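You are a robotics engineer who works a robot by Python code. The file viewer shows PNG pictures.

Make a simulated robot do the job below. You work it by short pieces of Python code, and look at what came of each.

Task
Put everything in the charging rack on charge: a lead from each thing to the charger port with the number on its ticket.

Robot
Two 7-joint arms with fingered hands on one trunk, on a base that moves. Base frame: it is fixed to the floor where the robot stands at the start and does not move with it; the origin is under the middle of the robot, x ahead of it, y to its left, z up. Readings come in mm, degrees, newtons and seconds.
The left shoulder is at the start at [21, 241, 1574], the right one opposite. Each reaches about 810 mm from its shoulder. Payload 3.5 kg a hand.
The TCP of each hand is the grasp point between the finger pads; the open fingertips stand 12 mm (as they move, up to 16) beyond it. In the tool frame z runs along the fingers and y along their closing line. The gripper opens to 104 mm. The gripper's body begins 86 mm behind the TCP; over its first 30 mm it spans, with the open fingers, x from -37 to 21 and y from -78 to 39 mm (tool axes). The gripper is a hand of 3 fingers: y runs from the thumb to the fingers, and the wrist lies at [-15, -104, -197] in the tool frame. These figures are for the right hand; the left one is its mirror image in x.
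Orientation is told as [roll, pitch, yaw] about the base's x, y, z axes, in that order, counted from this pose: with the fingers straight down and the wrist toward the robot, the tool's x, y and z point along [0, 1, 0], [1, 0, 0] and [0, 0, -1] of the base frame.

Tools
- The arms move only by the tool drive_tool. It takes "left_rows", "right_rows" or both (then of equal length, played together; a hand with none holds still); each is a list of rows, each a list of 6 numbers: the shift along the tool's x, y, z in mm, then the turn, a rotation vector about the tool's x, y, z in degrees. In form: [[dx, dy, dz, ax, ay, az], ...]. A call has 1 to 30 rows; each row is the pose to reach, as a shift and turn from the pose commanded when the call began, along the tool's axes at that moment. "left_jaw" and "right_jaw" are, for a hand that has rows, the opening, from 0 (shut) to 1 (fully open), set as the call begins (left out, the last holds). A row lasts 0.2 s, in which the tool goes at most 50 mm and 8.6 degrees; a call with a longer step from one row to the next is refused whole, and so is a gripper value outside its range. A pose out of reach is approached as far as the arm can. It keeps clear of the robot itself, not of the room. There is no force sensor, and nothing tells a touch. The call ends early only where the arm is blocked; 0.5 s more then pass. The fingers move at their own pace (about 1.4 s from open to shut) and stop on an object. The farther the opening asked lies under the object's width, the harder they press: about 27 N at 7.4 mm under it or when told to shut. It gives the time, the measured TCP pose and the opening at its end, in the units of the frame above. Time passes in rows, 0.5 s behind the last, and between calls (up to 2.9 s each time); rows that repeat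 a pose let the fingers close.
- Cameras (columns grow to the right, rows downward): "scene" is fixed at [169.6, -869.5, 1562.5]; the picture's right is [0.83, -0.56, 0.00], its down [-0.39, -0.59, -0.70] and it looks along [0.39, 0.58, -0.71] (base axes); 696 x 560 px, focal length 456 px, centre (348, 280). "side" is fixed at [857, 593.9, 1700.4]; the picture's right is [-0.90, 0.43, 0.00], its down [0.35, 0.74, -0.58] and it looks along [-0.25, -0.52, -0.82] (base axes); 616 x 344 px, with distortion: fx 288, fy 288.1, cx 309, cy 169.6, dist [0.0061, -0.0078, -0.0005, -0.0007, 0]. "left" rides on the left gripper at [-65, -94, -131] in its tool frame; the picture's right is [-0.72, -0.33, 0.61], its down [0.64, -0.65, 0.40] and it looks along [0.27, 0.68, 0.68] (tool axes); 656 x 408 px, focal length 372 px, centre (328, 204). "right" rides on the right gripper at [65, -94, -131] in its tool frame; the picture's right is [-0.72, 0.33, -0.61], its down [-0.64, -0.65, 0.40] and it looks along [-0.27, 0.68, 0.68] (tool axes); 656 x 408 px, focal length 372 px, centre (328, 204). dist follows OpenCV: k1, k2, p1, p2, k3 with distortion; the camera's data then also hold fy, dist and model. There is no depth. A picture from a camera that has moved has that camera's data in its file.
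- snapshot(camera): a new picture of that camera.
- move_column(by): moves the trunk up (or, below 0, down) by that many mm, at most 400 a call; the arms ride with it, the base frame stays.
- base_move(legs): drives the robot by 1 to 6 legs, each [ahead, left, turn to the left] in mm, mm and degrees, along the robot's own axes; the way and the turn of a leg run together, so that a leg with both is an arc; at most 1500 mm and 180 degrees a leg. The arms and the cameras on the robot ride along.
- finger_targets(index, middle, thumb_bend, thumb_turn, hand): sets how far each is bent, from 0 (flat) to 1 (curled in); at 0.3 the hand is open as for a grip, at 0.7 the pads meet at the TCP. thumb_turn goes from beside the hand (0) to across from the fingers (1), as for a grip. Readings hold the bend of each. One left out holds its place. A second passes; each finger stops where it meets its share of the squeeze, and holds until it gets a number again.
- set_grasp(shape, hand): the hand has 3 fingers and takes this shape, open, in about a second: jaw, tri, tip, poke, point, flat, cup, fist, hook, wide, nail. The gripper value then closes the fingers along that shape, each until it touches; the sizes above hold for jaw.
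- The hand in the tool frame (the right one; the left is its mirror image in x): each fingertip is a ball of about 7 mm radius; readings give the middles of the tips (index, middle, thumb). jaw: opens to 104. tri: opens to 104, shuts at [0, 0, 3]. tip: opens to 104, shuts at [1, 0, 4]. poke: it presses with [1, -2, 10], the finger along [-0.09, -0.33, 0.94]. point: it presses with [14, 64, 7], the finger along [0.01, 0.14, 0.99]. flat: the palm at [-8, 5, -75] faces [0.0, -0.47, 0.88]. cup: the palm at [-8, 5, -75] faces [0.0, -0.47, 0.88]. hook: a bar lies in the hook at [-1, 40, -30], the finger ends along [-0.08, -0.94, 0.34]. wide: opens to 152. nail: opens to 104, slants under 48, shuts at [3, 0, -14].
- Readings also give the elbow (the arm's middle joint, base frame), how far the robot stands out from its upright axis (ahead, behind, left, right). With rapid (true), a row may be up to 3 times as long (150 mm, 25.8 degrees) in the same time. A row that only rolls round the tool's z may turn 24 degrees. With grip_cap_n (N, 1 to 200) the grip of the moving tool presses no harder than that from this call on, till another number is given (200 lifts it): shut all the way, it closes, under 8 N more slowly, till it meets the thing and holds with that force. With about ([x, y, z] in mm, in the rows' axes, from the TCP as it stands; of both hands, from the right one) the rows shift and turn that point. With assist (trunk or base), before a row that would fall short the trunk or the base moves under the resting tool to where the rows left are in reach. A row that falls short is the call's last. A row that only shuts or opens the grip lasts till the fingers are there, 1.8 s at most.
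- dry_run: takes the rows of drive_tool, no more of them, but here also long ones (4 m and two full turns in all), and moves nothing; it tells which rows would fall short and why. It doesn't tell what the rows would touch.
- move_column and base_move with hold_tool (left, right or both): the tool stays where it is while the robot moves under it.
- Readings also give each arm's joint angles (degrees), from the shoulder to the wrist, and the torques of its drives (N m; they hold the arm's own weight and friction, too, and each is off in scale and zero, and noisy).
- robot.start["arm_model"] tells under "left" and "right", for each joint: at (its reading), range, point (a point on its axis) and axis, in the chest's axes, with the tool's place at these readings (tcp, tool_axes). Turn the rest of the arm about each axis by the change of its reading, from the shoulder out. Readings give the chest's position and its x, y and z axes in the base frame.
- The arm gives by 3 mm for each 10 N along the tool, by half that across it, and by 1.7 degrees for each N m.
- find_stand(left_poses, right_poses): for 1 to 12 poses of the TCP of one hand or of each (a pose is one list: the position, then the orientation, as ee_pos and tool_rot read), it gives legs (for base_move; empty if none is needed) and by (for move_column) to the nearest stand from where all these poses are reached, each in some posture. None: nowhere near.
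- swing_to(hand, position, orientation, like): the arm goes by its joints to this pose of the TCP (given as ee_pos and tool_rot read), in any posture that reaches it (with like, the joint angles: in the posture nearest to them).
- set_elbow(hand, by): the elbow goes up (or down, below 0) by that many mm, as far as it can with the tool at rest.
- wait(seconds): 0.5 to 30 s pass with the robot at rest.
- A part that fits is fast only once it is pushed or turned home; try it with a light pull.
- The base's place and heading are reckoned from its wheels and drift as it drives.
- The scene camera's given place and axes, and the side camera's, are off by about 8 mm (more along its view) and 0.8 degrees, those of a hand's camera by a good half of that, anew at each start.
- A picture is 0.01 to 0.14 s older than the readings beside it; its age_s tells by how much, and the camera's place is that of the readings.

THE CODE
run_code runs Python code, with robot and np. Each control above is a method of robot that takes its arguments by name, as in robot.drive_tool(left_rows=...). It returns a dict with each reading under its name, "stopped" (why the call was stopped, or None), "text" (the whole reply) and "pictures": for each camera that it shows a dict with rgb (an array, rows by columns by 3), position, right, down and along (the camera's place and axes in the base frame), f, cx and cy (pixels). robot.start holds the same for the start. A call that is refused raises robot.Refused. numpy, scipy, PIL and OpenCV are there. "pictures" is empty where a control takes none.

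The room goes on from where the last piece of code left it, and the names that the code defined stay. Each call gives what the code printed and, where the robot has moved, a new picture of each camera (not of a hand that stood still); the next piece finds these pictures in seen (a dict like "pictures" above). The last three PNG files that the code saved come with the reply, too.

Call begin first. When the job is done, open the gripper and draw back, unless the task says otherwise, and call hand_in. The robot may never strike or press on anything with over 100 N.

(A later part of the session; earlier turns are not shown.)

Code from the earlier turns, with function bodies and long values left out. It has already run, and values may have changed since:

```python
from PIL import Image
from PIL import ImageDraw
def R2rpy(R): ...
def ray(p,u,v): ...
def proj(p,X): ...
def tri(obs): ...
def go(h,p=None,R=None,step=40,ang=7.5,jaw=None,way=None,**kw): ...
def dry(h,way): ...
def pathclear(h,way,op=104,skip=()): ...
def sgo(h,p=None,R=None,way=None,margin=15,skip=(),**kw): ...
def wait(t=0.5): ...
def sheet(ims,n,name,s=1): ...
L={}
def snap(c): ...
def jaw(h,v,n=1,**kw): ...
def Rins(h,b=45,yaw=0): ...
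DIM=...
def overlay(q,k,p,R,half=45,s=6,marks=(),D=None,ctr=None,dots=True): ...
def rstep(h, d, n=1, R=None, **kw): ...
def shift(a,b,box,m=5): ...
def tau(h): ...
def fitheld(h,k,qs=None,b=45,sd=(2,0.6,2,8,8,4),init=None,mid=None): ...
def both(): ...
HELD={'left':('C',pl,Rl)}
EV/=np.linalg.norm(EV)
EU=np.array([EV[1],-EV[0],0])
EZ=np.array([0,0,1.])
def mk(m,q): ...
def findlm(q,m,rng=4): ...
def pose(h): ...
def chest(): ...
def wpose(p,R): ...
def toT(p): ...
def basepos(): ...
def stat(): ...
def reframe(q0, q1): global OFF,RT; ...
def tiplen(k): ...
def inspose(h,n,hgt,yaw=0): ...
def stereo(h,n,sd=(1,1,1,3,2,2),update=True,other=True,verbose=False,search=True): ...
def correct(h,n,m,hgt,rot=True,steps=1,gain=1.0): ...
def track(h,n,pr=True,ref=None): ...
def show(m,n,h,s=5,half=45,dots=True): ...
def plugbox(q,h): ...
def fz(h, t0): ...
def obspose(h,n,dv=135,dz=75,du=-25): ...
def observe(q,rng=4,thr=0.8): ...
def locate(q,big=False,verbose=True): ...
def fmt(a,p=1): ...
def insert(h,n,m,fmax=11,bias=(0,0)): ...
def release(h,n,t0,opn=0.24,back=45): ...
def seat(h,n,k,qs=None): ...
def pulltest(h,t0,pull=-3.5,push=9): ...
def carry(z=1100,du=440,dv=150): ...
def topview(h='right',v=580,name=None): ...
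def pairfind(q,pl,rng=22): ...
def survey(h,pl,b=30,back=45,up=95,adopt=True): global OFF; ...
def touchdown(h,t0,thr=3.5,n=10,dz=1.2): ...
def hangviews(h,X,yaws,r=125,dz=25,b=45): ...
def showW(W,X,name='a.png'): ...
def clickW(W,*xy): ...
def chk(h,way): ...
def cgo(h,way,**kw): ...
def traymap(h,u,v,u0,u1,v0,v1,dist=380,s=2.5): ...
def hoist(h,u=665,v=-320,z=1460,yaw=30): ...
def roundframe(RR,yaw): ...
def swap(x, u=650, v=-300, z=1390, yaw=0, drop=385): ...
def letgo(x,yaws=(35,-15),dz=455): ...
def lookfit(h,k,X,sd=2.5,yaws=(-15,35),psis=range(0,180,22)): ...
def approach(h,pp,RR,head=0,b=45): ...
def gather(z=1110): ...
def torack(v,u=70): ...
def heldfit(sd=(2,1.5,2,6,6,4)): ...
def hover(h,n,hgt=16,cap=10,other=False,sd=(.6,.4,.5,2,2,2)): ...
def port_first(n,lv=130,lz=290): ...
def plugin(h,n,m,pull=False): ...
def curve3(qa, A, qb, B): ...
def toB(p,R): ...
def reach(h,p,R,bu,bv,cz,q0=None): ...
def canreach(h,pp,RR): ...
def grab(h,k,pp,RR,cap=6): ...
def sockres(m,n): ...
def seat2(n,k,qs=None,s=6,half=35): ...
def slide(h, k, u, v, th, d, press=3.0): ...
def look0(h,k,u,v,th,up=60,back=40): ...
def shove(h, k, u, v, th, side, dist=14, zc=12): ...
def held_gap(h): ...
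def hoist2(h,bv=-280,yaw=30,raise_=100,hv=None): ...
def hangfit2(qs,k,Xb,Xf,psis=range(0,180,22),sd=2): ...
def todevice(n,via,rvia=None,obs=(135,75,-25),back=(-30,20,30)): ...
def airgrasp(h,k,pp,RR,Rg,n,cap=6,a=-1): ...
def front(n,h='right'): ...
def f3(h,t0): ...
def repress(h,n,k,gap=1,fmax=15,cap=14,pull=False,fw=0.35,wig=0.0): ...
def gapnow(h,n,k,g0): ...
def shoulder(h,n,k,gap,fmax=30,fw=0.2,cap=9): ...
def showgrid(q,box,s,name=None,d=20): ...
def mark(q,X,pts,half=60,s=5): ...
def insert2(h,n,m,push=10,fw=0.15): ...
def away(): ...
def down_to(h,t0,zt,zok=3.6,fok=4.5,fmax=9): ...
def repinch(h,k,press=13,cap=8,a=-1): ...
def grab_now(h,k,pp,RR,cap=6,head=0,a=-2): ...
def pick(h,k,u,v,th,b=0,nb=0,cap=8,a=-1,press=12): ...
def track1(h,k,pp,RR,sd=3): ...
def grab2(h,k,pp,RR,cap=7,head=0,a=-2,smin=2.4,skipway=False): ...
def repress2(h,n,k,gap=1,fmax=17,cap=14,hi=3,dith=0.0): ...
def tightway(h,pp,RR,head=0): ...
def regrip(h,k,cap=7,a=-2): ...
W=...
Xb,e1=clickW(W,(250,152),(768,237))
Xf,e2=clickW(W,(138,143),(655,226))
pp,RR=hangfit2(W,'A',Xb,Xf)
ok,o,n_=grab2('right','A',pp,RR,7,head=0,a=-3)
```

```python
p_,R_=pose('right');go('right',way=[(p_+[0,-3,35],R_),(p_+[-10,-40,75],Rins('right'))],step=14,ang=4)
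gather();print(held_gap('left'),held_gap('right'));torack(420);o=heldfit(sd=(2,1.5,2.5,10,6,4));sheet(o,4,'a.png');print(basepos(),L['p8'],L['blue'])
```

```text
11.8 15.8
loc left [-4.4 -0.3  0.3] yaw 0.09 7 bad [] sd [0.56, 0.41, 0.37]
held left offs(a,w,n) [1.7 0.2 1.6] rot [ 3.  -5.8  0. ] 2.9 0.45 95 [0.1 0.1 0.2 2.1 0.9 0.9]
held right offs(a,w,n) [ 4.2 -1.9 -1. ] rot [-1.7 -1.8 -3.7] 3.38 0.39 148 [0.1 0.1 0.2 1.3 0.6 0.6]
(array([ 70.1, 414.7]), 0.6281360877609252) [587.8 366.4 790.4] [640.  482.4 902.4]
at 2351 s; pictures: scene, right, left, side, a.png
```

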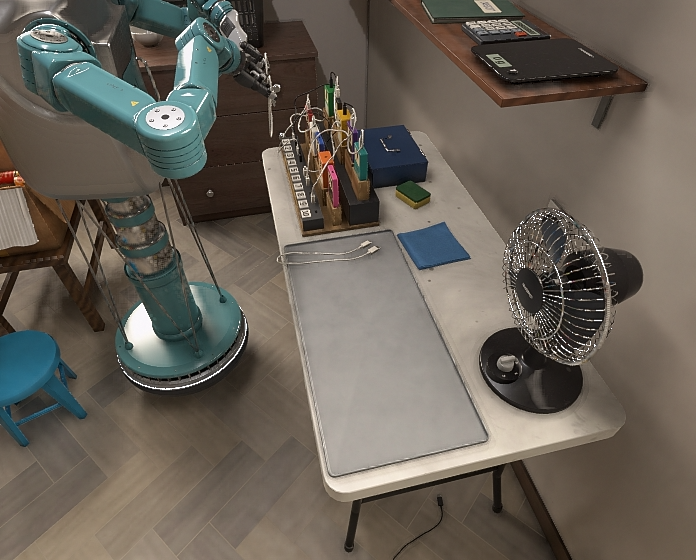

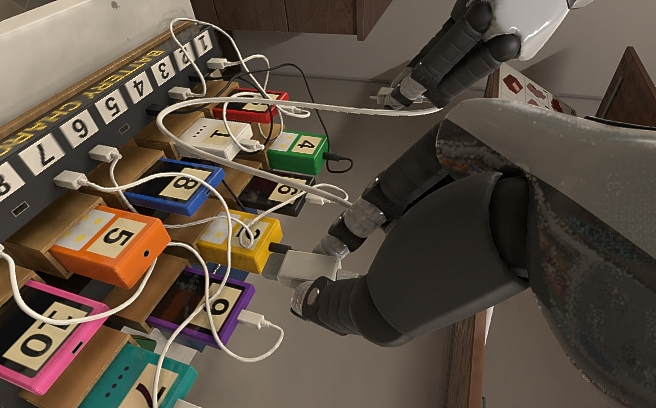

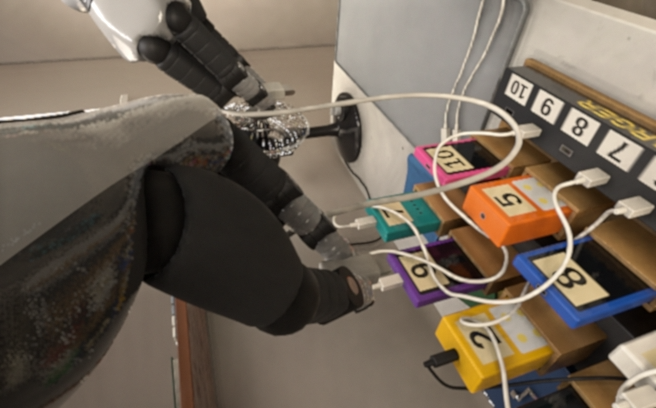

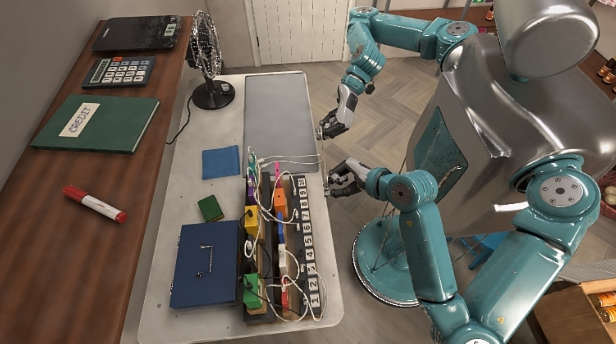

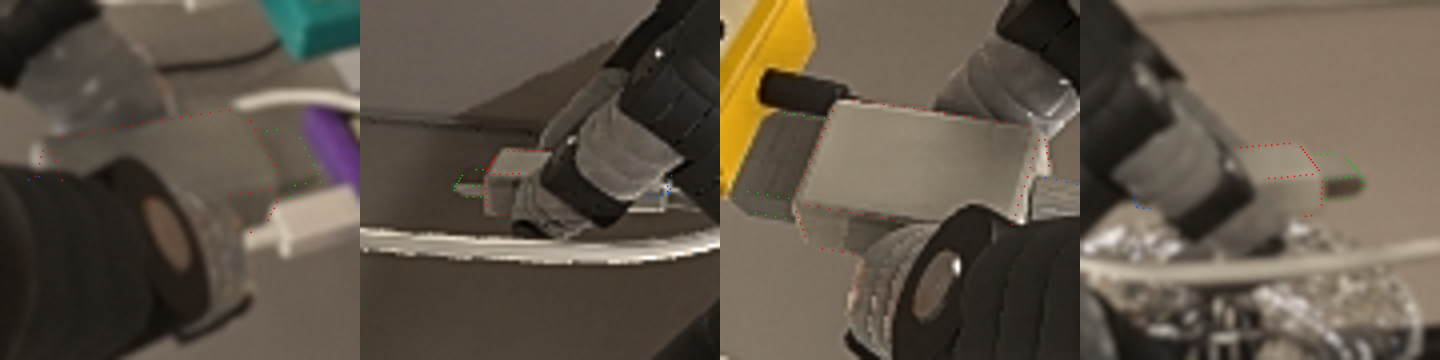

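```python
port_first('p8',lv=140,lz=280);m=hover('right','p8',cap=13);sheet([show(m,'p8','right',4)],1,'a.png');print(held_gap('left'),held_gap('right'))
```

```text
tip [ 0.41 -1.05 16.6 ] rot [-0.5  1.5 -1.7] slip [-0.2  0.1  0.   1.9  1.5 -0.6] rms 0.36 90
12.0 14.0
at 2357 s; pictures: scene, right, left, side, a.png
```

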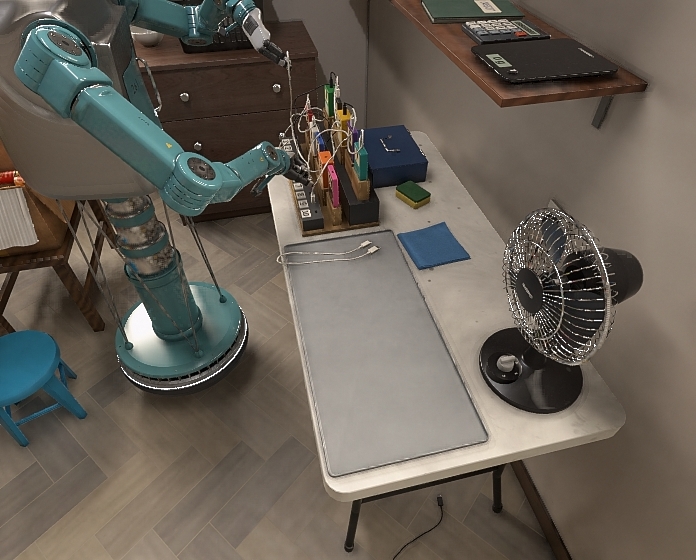

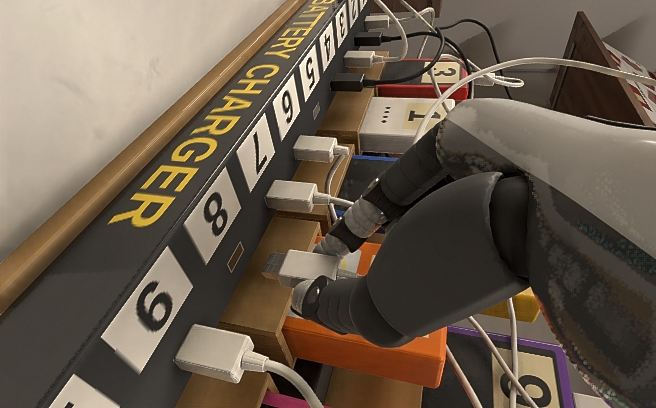

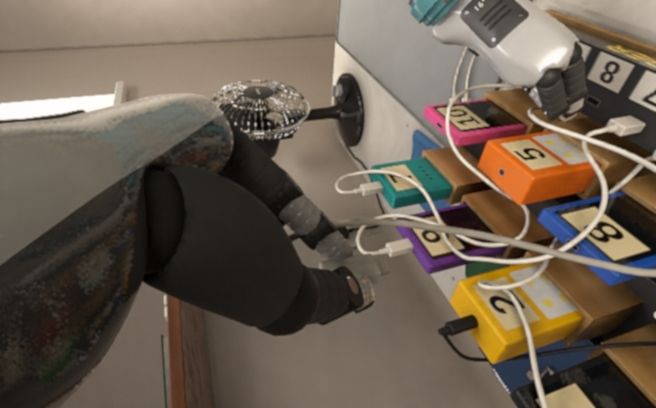

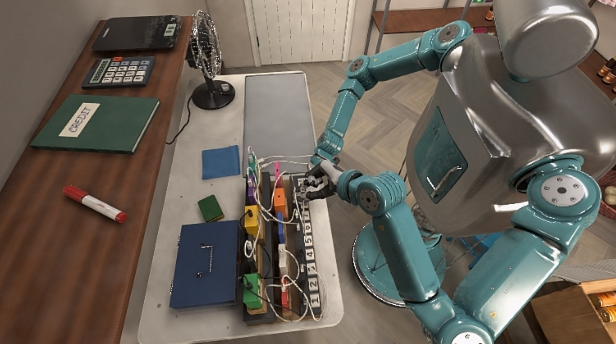

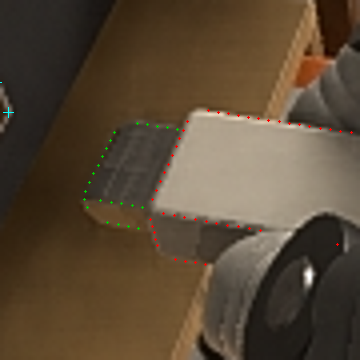

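```python
def insert3(h,n,m,fmax=16):
    k=HELD[h][0];tl=DIM[k]['tl'];o=[]
    correct(h,n,m,5,steps=2);m=track(h,n,False);log=[fmt(m['e'])]
    for i in range(6):
        e=m['e'][:2]
        if np.hypot(*e)<0.6 and m['e'][2]<3.2: break
        if abs(m['rot'][:2]).max()>1.3: correct(h,n,m,3)
        else: rstep(h,-0.7*(e[0]*EU+e[1]*EV)+EZ*(2.2-m['e'][2]))
        m=track(h,n,False);log.append(fmt(m['e']))
    print('aim',' '.join(log),'lm',m['qs'][0]['nlm']);q0=m['qs'][0];bx=plugbox(q0,h);t0=tau(h);o.append(show(m,n,h,4));log=[];ok=False
    for i in range(12):
        e=m['e'][:2];lat=-0.4*(e[0]*EU+e[1]*EV)*(np.hypot(*e)>0.5)*(m['qs'][0]['nlm']>=2)
        rstep(h,lat-EZ*1.5);f=fz(h,t0);m=track(h,n,False);sl=shift(q0,m['qs'][0],bx,12);z=m['e'][2]
        log.append('%s f%.0f s%s'%(fmt(m['e']),f,fmt(sl[:2],0)))
        if z>-2.2 and (f>6.5 or (np.hypot(*sl[:2])>5 and sl[2]>.7)): print('JAM at the mouth');break
        if z<-3.6: ok=True;break
    print(' | '.join(log));o.append(show(m,n,h,4,dots=False));log=[]
    if ok:
        P0=pose(h)[0]-np.array([m['e'][0]*EU+m['e'][1]*EV])[0]-EZ*m['e'][2]
        for i in range(12):
            e=pose(h)[0]-P0;rstep(h,-EZ*2.5-0.6*np.array([e[0],e[1],0]));f=fz(h,t0);e=pose(h)[0]-P0;log.append('%s %s'%(fmt(e),fmt(f3(h,t0),0)))
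            if f>fmax or e[2]<-tl-6: break
        print('push',' | '.join(log));m=track(h,n,False);o.append(show(m,n,h,4,dots=False))
    return ok,t0,m,o
ok,t0,m,o=insert3('right','p8',m);print(ok,held_gap('right'),held_gap('left'))
if ok:
    release('right','p8',t0,opn=0.22);rstep('right',[-10,0,22],2);wait(.5);HELD['right']=None
    o=o+seat2('p8','A')[:3]
sheet([x.resize((360,360)) for x in o],3,'a.png')
```

```text
aim [0.9 0.2 4.0] [0.1 -0.7 2.4] [0.4 0.2 2.2] lm 7
[0.0 0.2 0.5] f-0 s[-0 -0] | [0.1 0.2 -0.4] f-0 s[0 -0] | [-0.9 0.6 -1.5] f1 s[0 1] | [-1.1 0.6 -2.7] f3 s[1 1] | [-0.4 0.8 -3.7] f5 s[2 1]
push [-0.1 1.6 -5.1] [5 5 2] | [-1.0 1.4 -5.1] [5 5 4] | [0.2 0.2 -6.4] [5 6 6] | [0.3 2.1 -7.5] [6 6 8] | [0.1 0.5 -11.0] [7 9 5] | [-0.3 1.1 -11.1] [9 8 7] | [-1.1 0.3 -11.3] [9 9 10]
True 14.8 12.0
seat p8 base [-0.22, -0.36, 0.77] rot [ 5.3 -0.8 -3.4] 0.23 224 [4, 7]
at 2374 s; pictures: scene, right, side, a.png
```

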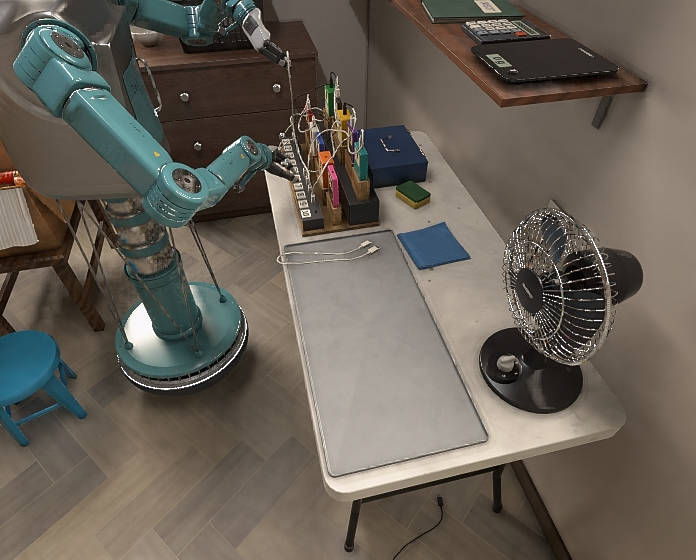

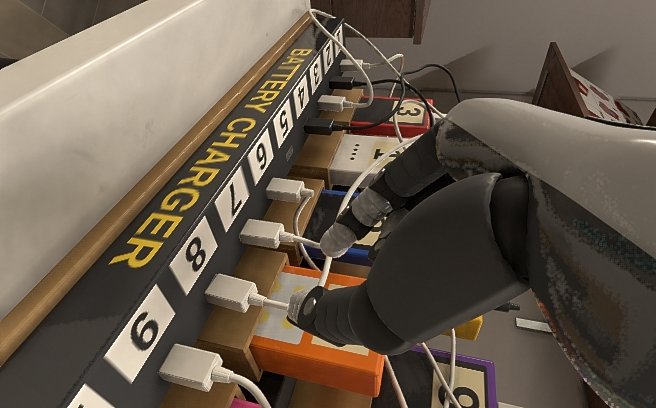

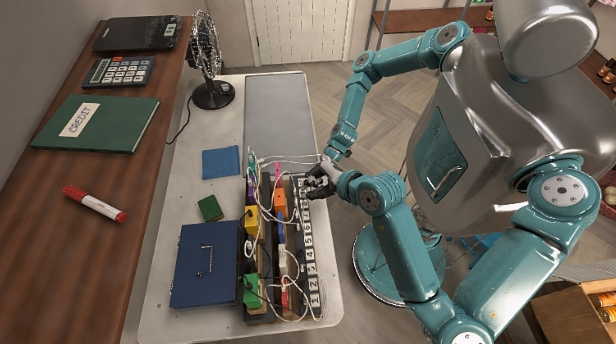

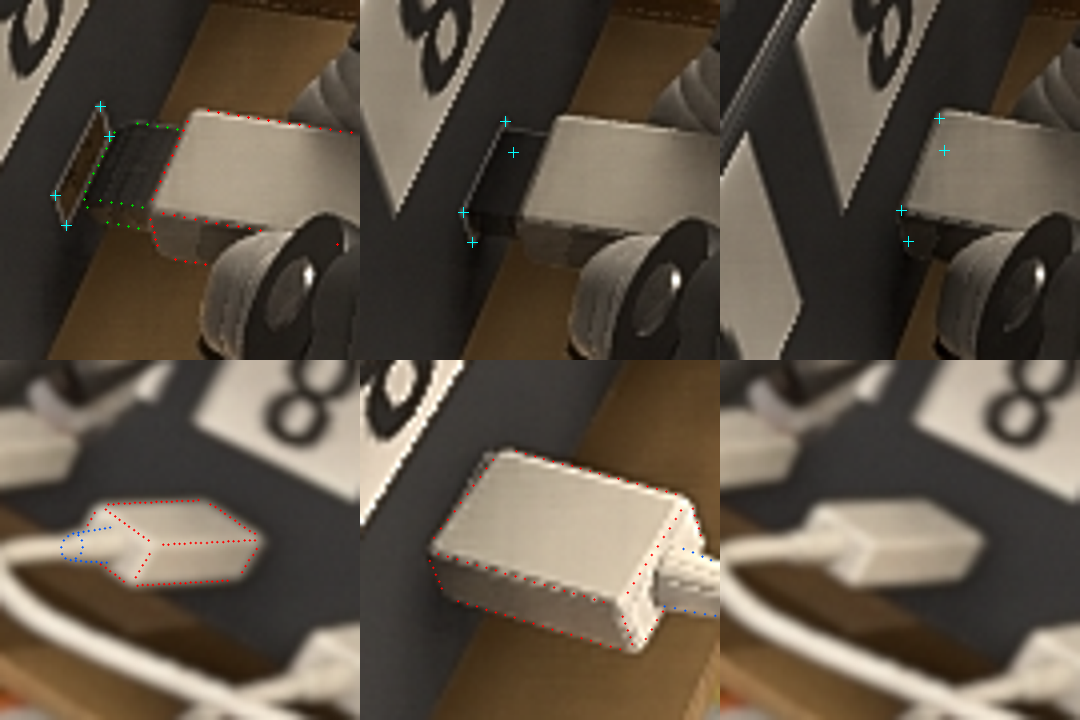

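```python
t0,o=repress2('right','p8','A',gap=0.7,fmax=13,cap=13);print(held_gap('right'))
jaw('right',0.22,n=3);release('right','p8',t0,opn=0.22);HELD['right']=None;rstep('right',[-10,0,22],2);wait(.5)
o=o[:1]+o[-1:]+seat2('p8','A');sheet([x.resize((360,360)) for x in o],3,'a.png');print(held_gap('left'))
```

```text
close [0.2 0.1 0.1] [2 1 -1] [[2.3, 12.4, 3.7], [-7.3, -2.5, -58.0], [-0.2, -13.2, 3.1]]
[0.2 0.1 -0.3] [-1 -0 2] | [0.1 0.4 -2.1] [1 1 4] | [-0.0 0.3 -2.5] [4 5 3] | [1.1 -0.5 -1.4] [4 3 8] | [-0.4 0.6 -2.8] [8 6 7]
15.3
seat p8 base [-0.32, 0.28, 0.45] rot [-1.5 -1.4 -1.1] 0.28 219 [4, 7]
12.0
at 2390 s; pictures: scene, right, side, a.png
```

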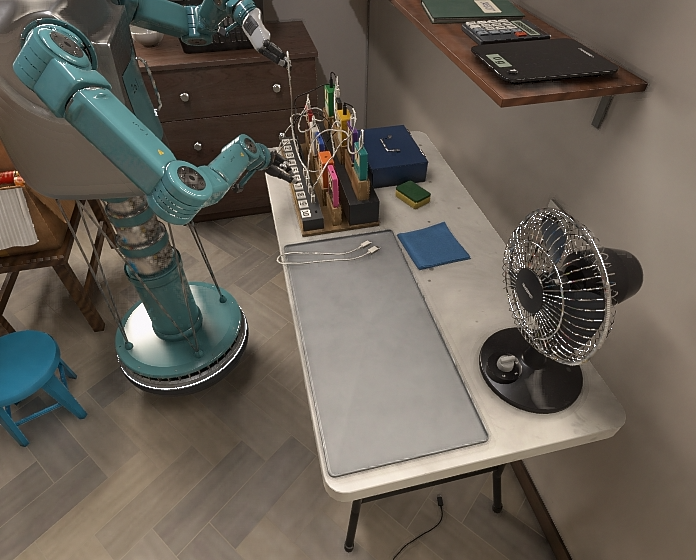

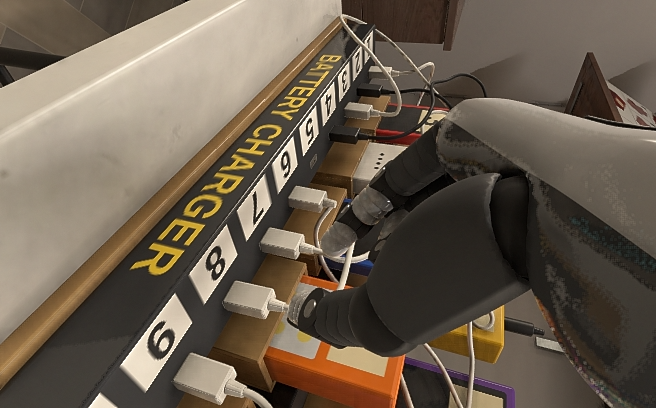

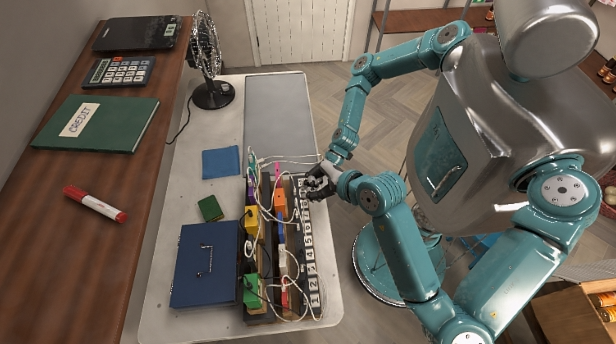

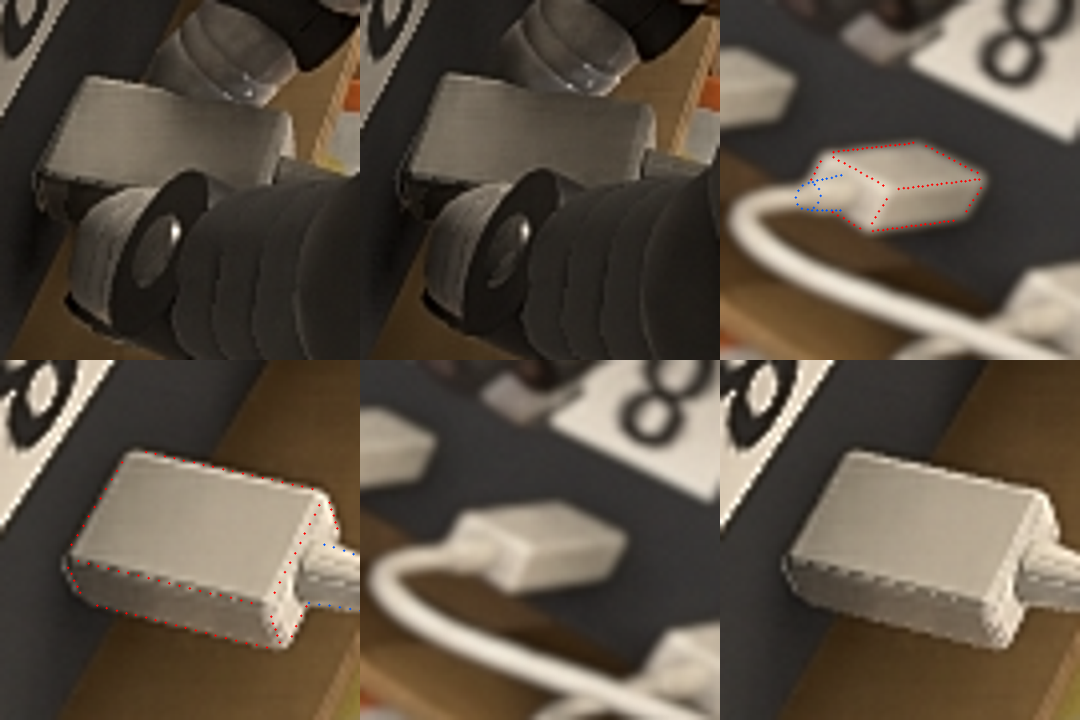

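```python
Rr=Rins('right');pr_=pose('right')[0]
P,R=inspose('left','blue',16);Po,Ro=obspose('right','blue',175,95,-65)
cgo('right',[([497,pr_[1]-25,880],Rr),([490,270,970],Rr),([530,250,1030],Rr)],step=24)
wl=[(np.array(p,float),R) for p in [(610,450,1170),(690,437,1130),(700,437,1060),(675,450,1010)]]+[(P+[5,-8,45],R),(P+[0,-3,15],R)]
chk('left',wl+[(P-[0,0,28],R)]);print(pathclear('left',wl,10,()))
go('left',way=wl[:3],step=14);wait(.5);q1=snap('right');go('left',way=wl[3:5],step=10);sgo('right',Po,Ro,step=16);print(held_gap('left'))
ql,qr=both();sheet([q1,qr],2,'a.png')
```

```text
(27.8, 'back')
go err left 3.6 0.6
12.6
at 2403 s; pictures: scene, right, left, side, a.png
```

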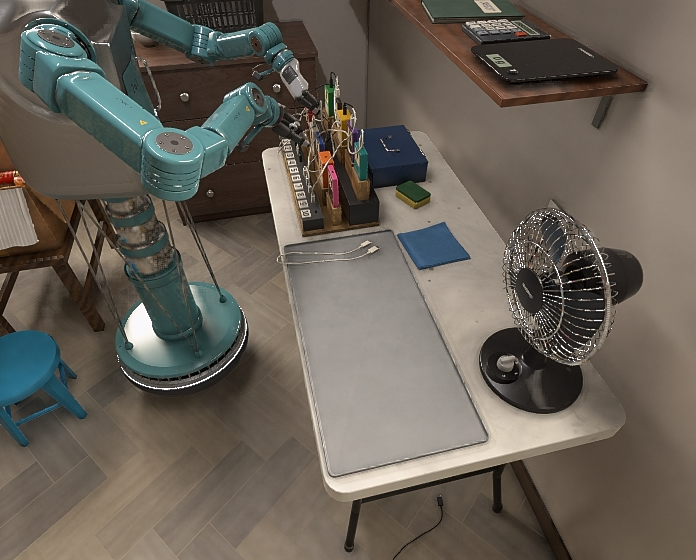

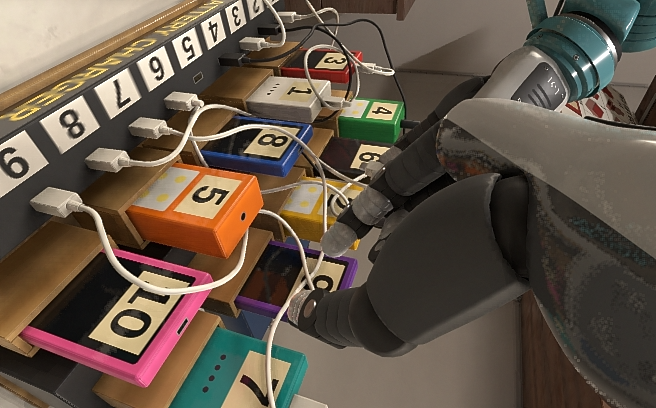

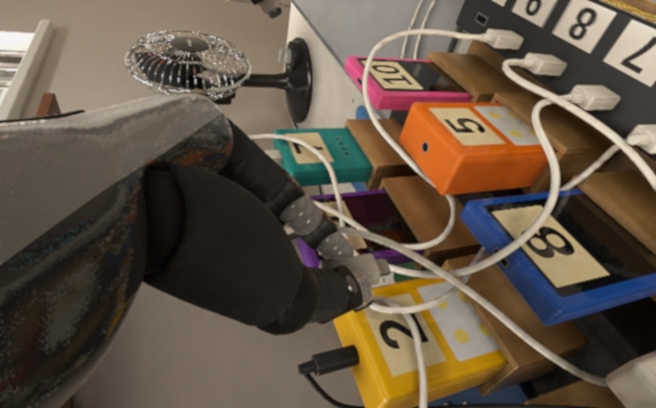

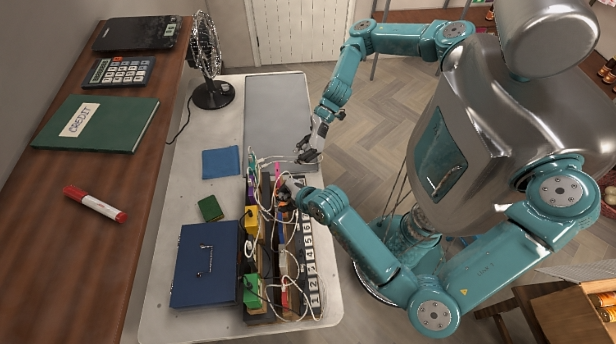

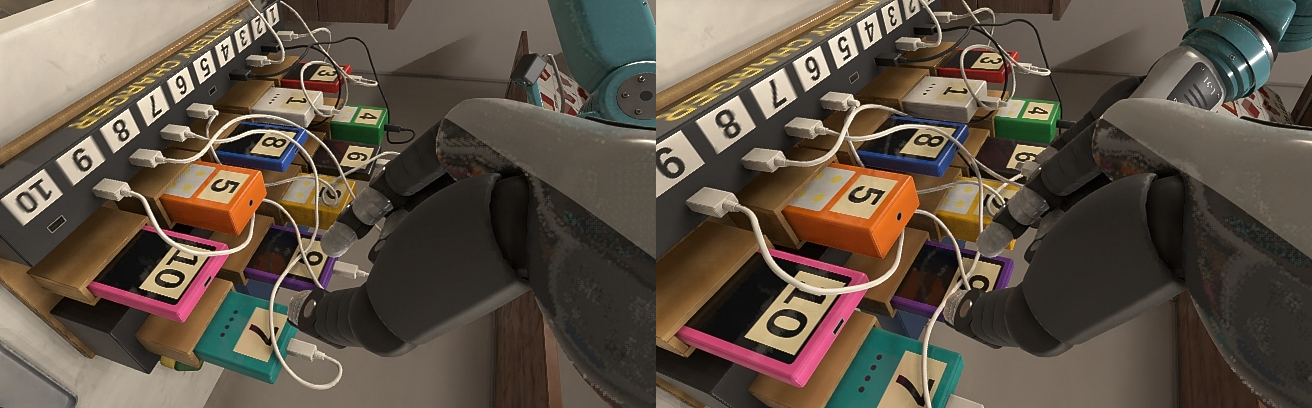

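```python
ql=locate(ql,verbose=False);qr=locate(qr,verbose=False)
def mark(q,X,half=60,s=5):
    c=proj(q,X);x0,y0=int(c[0])-half,int(c[1])-half;im=Image.fromarray(q['rgb']).crop((x0,y0,x0+2*half,y0+2*half)).resize((2*half*s,2*half*s),Image.BICUBIC);dr=ImageDraw.Draw(im)
    for dz in (0,10,20,30,40):
        p=(proj(q,X+[0,0,dz])-[x0,y0]+0.5)*s;dr.ellipse([p[0]-2,p[1]-2,p[0]+2,p[1]+2],fill=(255,0,0))
    for x in range((x0//20+1)*20,x0+2*half,20): dr.text(((x-x0)*s-8,0),str(x),fill=(255,255,0))
    for y in range((y0//20+1)*20,y0+2*half,20): dr.text((0,(y-y0)*s-5),str(y),fill=(255,255,0))
    return im
sheet([mark(ql,L['blue']),mark(qr,L['blue'])],2,'a.png');print(proj(ql,L['blue']),proj(qr,L['blue']),ql['position'],qr['position'])
```

```text
[500.8 257.8] [300.3 150. ] [ 507.2  557.4 1051.4] [ 440.5  212.1 1041.1]
at 2403 s; pictures: a.png
```

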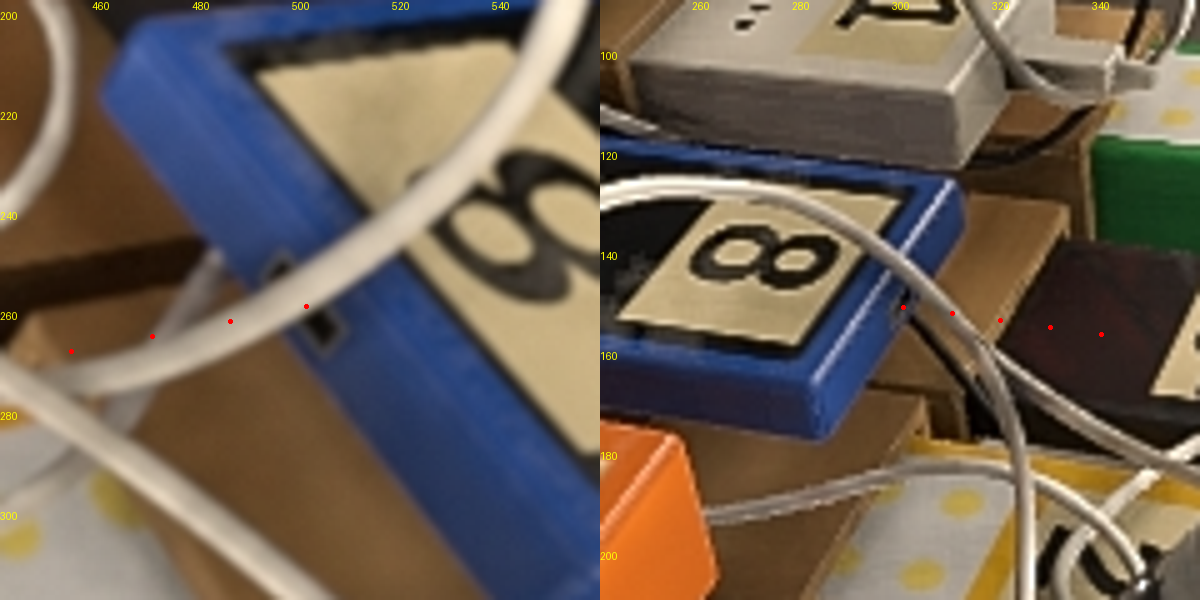

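```python
go('left',way=[(P+[0,24,35],R),(P+[0,24,0],R)],step=8);wait(.5);m=stereo('left','blue',sd=(1,.8,.8,3,3,3),other=True);print(m['e'])
ql,qr=both();ql=locate(ql,verbose=False);qr=locate(qr,verbose=False);sheet([mark(ql,L['blue']),mark(qr,L['blue'])],2,'a.png')
```

```text
tip [ 0.62 23.46 15.52] rot [1.9 2.3 1.6] slip [-0.1 -0.6  0.4 -1.6  2.3  2.3] rms 0.4 88
[ 0.6 23.5 15.5]
at 2406 s; pictures: scene, left, side, a.png
```

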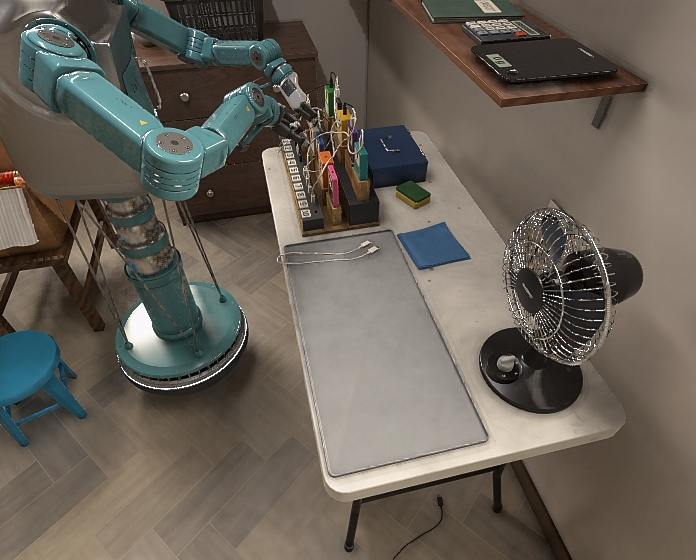

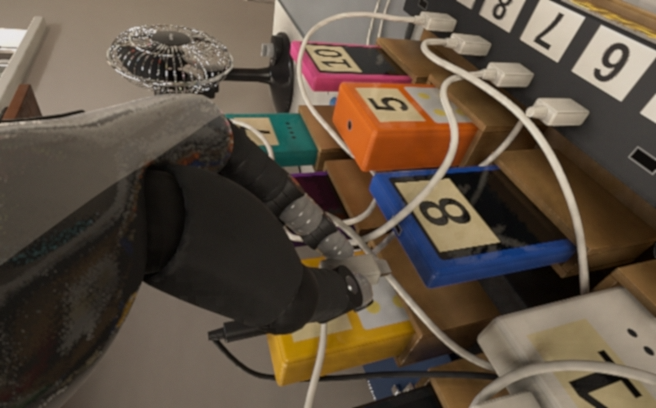

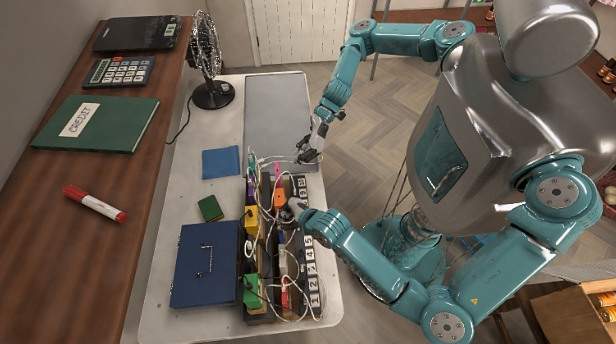

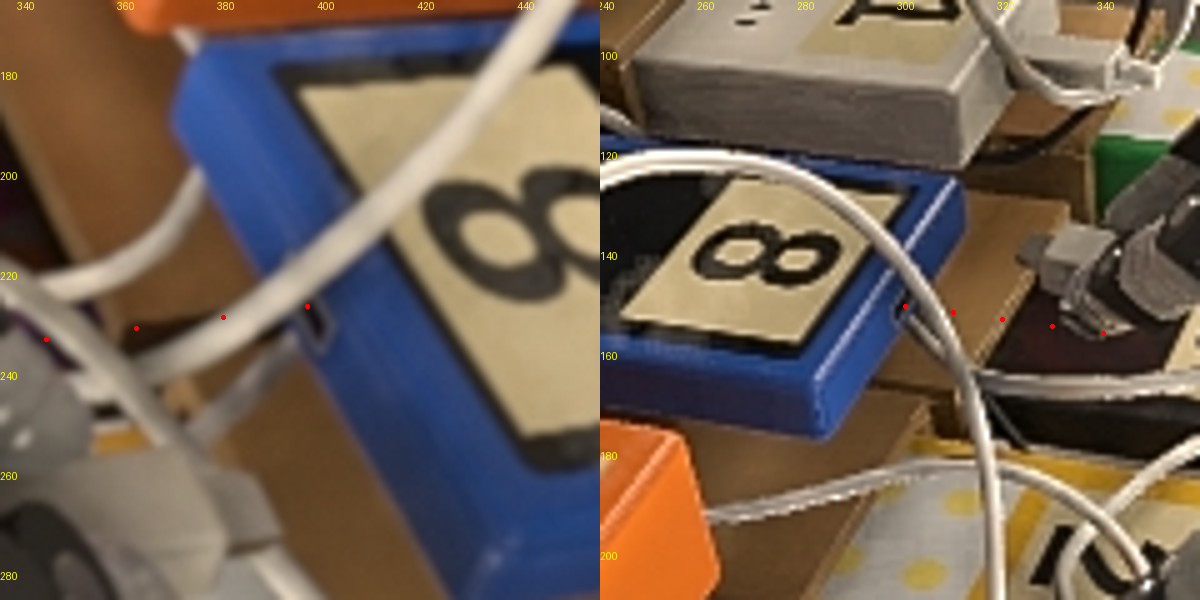

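```python
rstep('left',-EZ*12+[-1,0,0],3);m=track('left','blue');t0=tau('left');o=[]
rstep('left',-EV*30,5);m=track('left','blue');o.append(mark(locate(snap('right'),verbose=False),L['blue']))
rstep('left',-EV*36,6);m=track('left','blue');o.append(mark(locate(snap('right'),verbose=False),L['blue']));print(fmt(f3('left',t0),0))
sheet(o,2,'a.png')
```

```text
tip [-1.51 24.15  3.88] rot [2.  2.4 1.6]
tip [-1.52 -6.76  3.64] rot [2.  2.3 1.7]
tip [ -0.61 -42.83   4.43] rot [2.  2.5 1.6]
[1 -1 -1]
at 2410 s; pictures: scene, left, side, a.png
```

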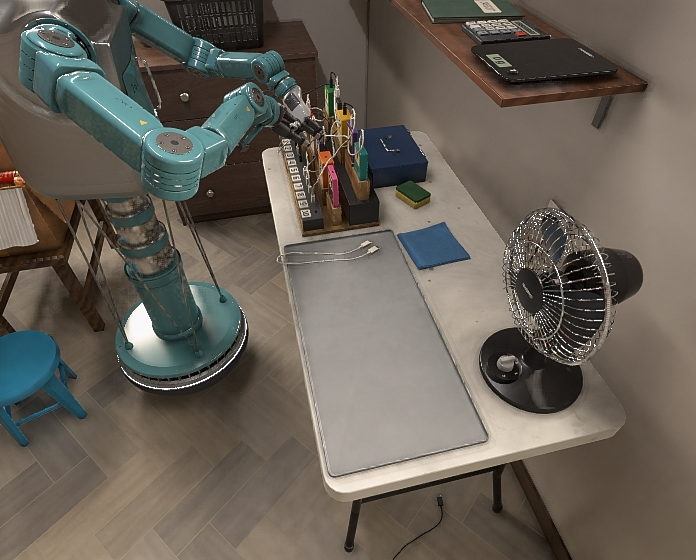

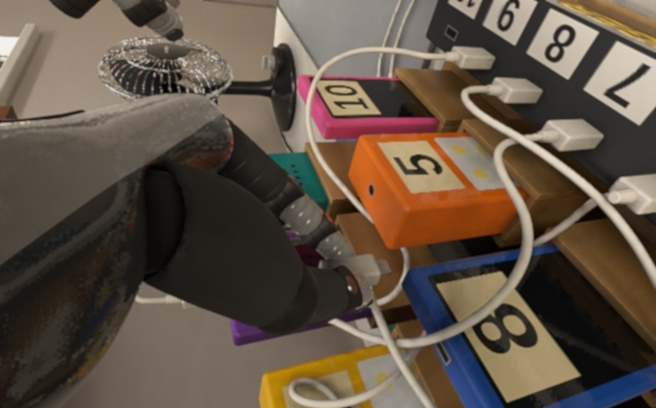

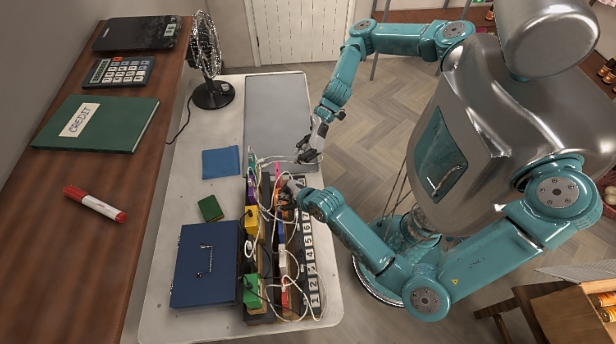

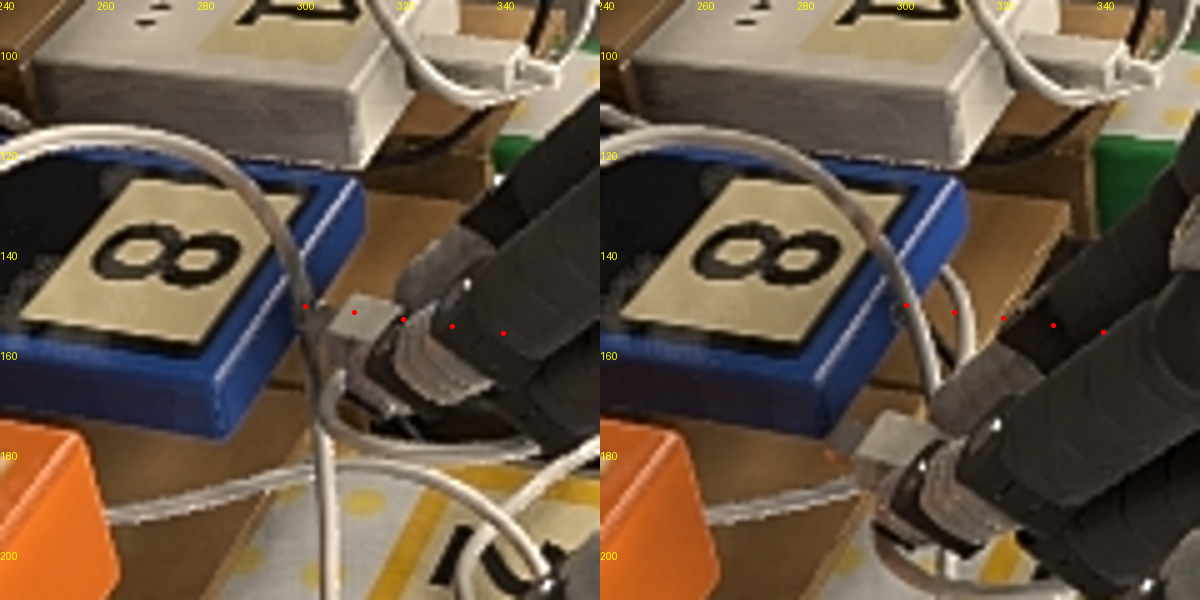

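```python
rstep('left',EZ*35,4);go('left',P+[-5,10,40],R,step=10);wait(.5)
ql,qr=both(); ql=locate(ql,verbose=False); qr=locate(qr,verbose=False); sheet([mark(ql,L['blue'],75,4),mark(qr,L['blue'],75,4)],2,'a.png'); print(proj(ql,L['blue']),proj(qr,L['blue']))
```

```text
[464.9 243.1] [299.8 149.6]
at 2414 s; pictures: scene, left, side, a.png
```

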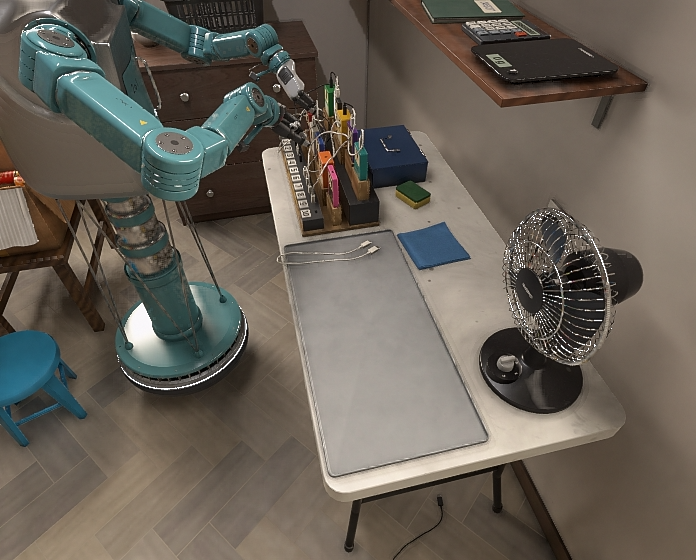

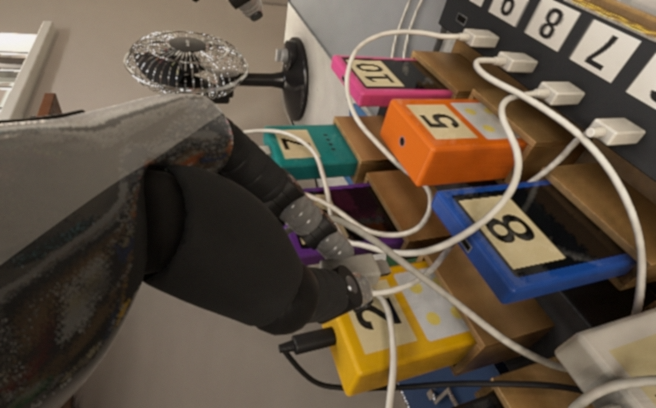

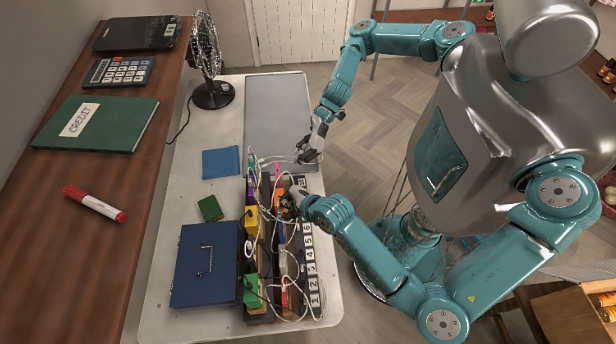

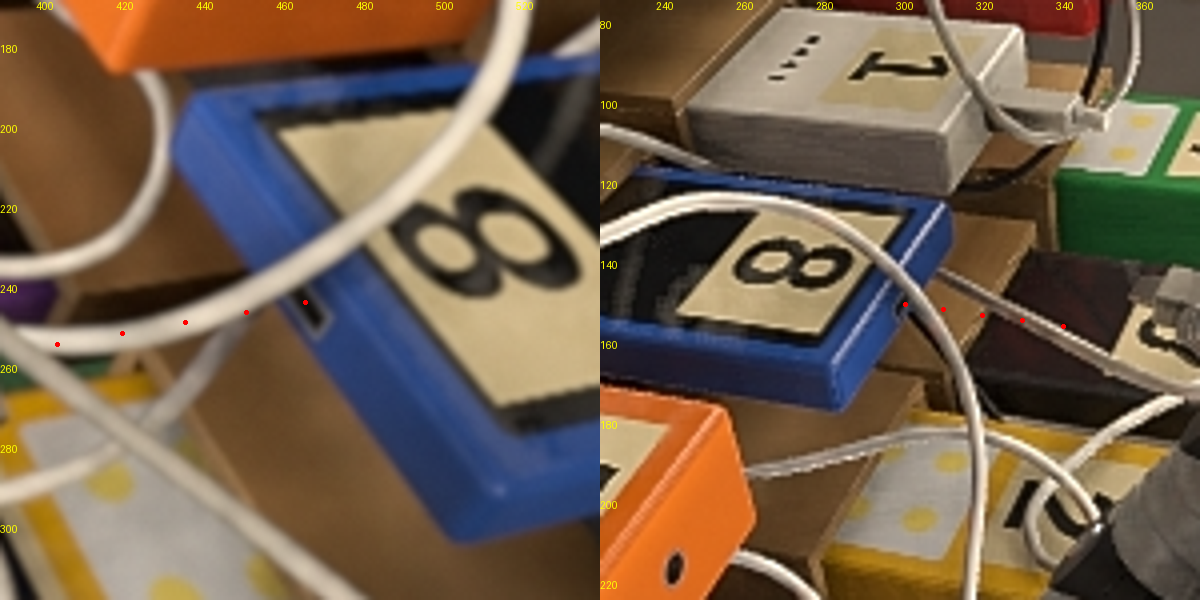

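```python
from scipy.interpolate import splprep,splev
def curve3(qa,pa,qb,pb,n=16):
    def dens(p,m):
        t,_=splprep(np.array(p,float).T,s=0,k=min(3,len(p)-1));return np.array(splev(np.linspace(0,1,m),t)).T
    A=dens(pa,n);B=dens(pb,300);out=[]
    for a in A:
        r=[tri([(qa,*a),(qb,*b)]) for b in B[::2]];e=np.array([np.linalg.norm(np.cross(x[0]-ray(qa,*a)[0],ray(qa,*a)[1])) for x in r]);i=e.argmin();out.append((r[i][0],e[i],i))
    return out
pa=[(389+x/4,168+y/4) for x,y in [(515,20),(495,95),(450,160),(400,205),(340,245),(280,282),(220,312),(150,335),(80,340),(10,335)]]
pb=[(224+(x-600)/4,74+y/4) for x,y in [(610,235),(660,215),(720,200),(790,208),(850,235),(900,280),(940,335),(965,390),(978,460),(977,530),(972,590)]]
for X_,e,i in curve3(ql,pa,qr,pb): print(np.round(X_-L['blue'],1),round(e,2),i)
```

```text
[-34.  -16.7 -29.3] 0.1 30
[-31.  -11.8 -25.9] 0.16 36
[-27.8  -7.8 -21.9] 0.19 42
[-24.4  -4.8 -17.6] 0.2 48
[-21.   -2.8 -13.1] 0.13 54
[-17.3  -1.6  -8.7] 0.04 60
[-13.6  -1.2  -5. ] 0.22 65
[-9.4 -1.2 -0.9] 0.04 71
[-5.2 -1.4  2.5] 0.22 76
[-0.5 -2.1  6.1] 0.04 82
[ 4.3 -3.3  9.7] 0.04 88
[ 9.2 -5.1 13.1] 0.0 94
[14.  -7.7 16.4] 0.16 100
[ 19.1 -11.7  19.6] 0.03 107
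[ 24.8 -16.9  22.5] 0.18 115
[ 30.6 -22.7  24.9] 0.01 123
at 2414 s; pictures: none, as the robot has not moved
```

```python
go('left',way=[(P+[13,28,25],R),(P+[13,28,-6],R)],step=8);m=track('left','blue');rstep('left',EZ*(2.5-m['e'][2])+EU*(13-m['e'][0]),2);m=track('left','blue');t0=tau('left');o=[]
rstep('left',-EV*40,7);m=track('left','blue');o.append(mark(locate(snap('right'),verbose=False),L['blue']))
rstep('left',-EV*36,6);m=track('left','blue');o.append(mark(locate(snap('right'),verbose=False),L['blue']));print(fmt(f3('left',t0),0))
sheet(o,2,'a.png')
```

```text
tip [13.39 27.6  10.41] rot [1.9 2.4 1.6]
tip [12.91 27.68  3.11] rot [2.  2.4 1.6]
tip [ 12.86 -12.49   2.84] rot [1.8 2.5 1.6]
tip [ 11.84 -48.16   2.86] rot [2.  2.3 1.7]
[1 -0 -1]
at 2420 s; pictures: scene, left, side, a.png
```

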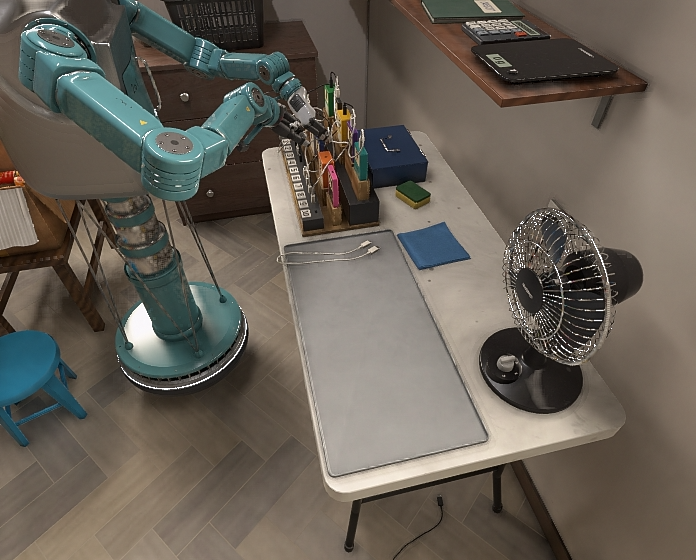

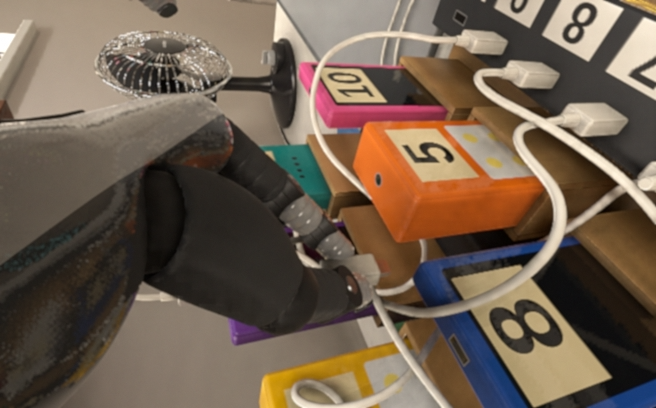

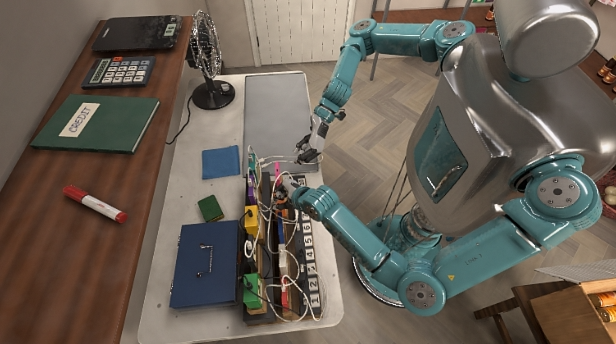

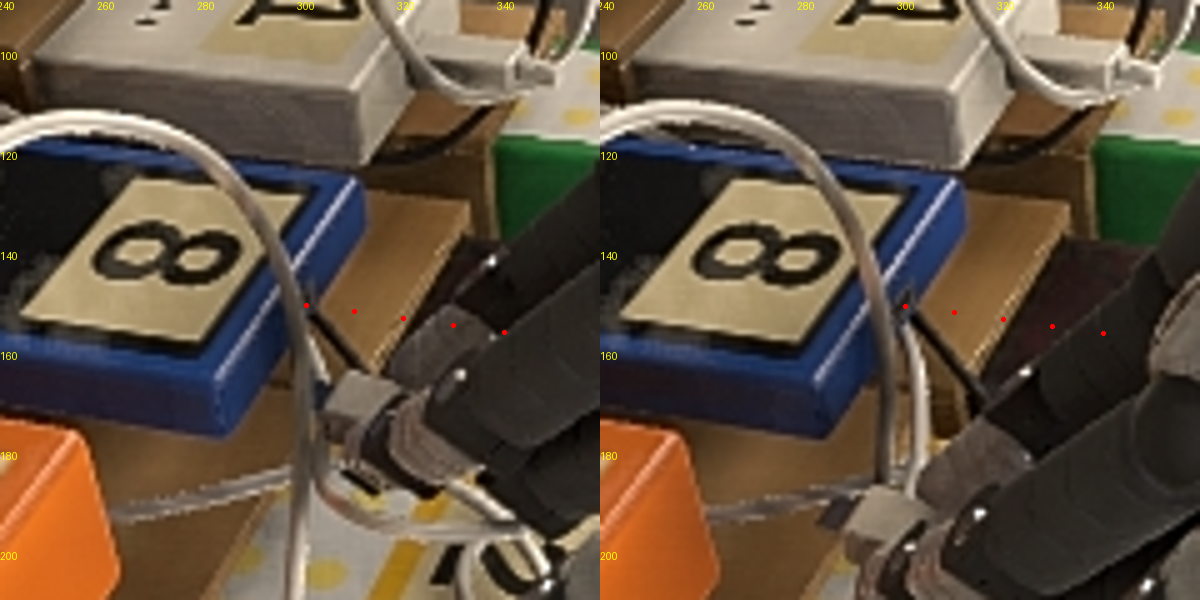

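```python
rstep('left',EZ*38-EU*4,5);go('left',P+[-3,8,25],R,step=8);wait(1.5)
ql,qr=both();ql=locate(ql,verbose=False);qr=locate(qr,verbose=False);sheet([mark(ql,L['blue'],75,4),mark(qr,L['blue'],75,4)],2,'a.png');print(proj(ql,L['blue']),proj(qr,L['blue']),held_gap('left'))
```

```text
[450.1 246.5] [299.7 149.7] 12.6
at 2425 s; pictures: scene, left, side, a.png
```

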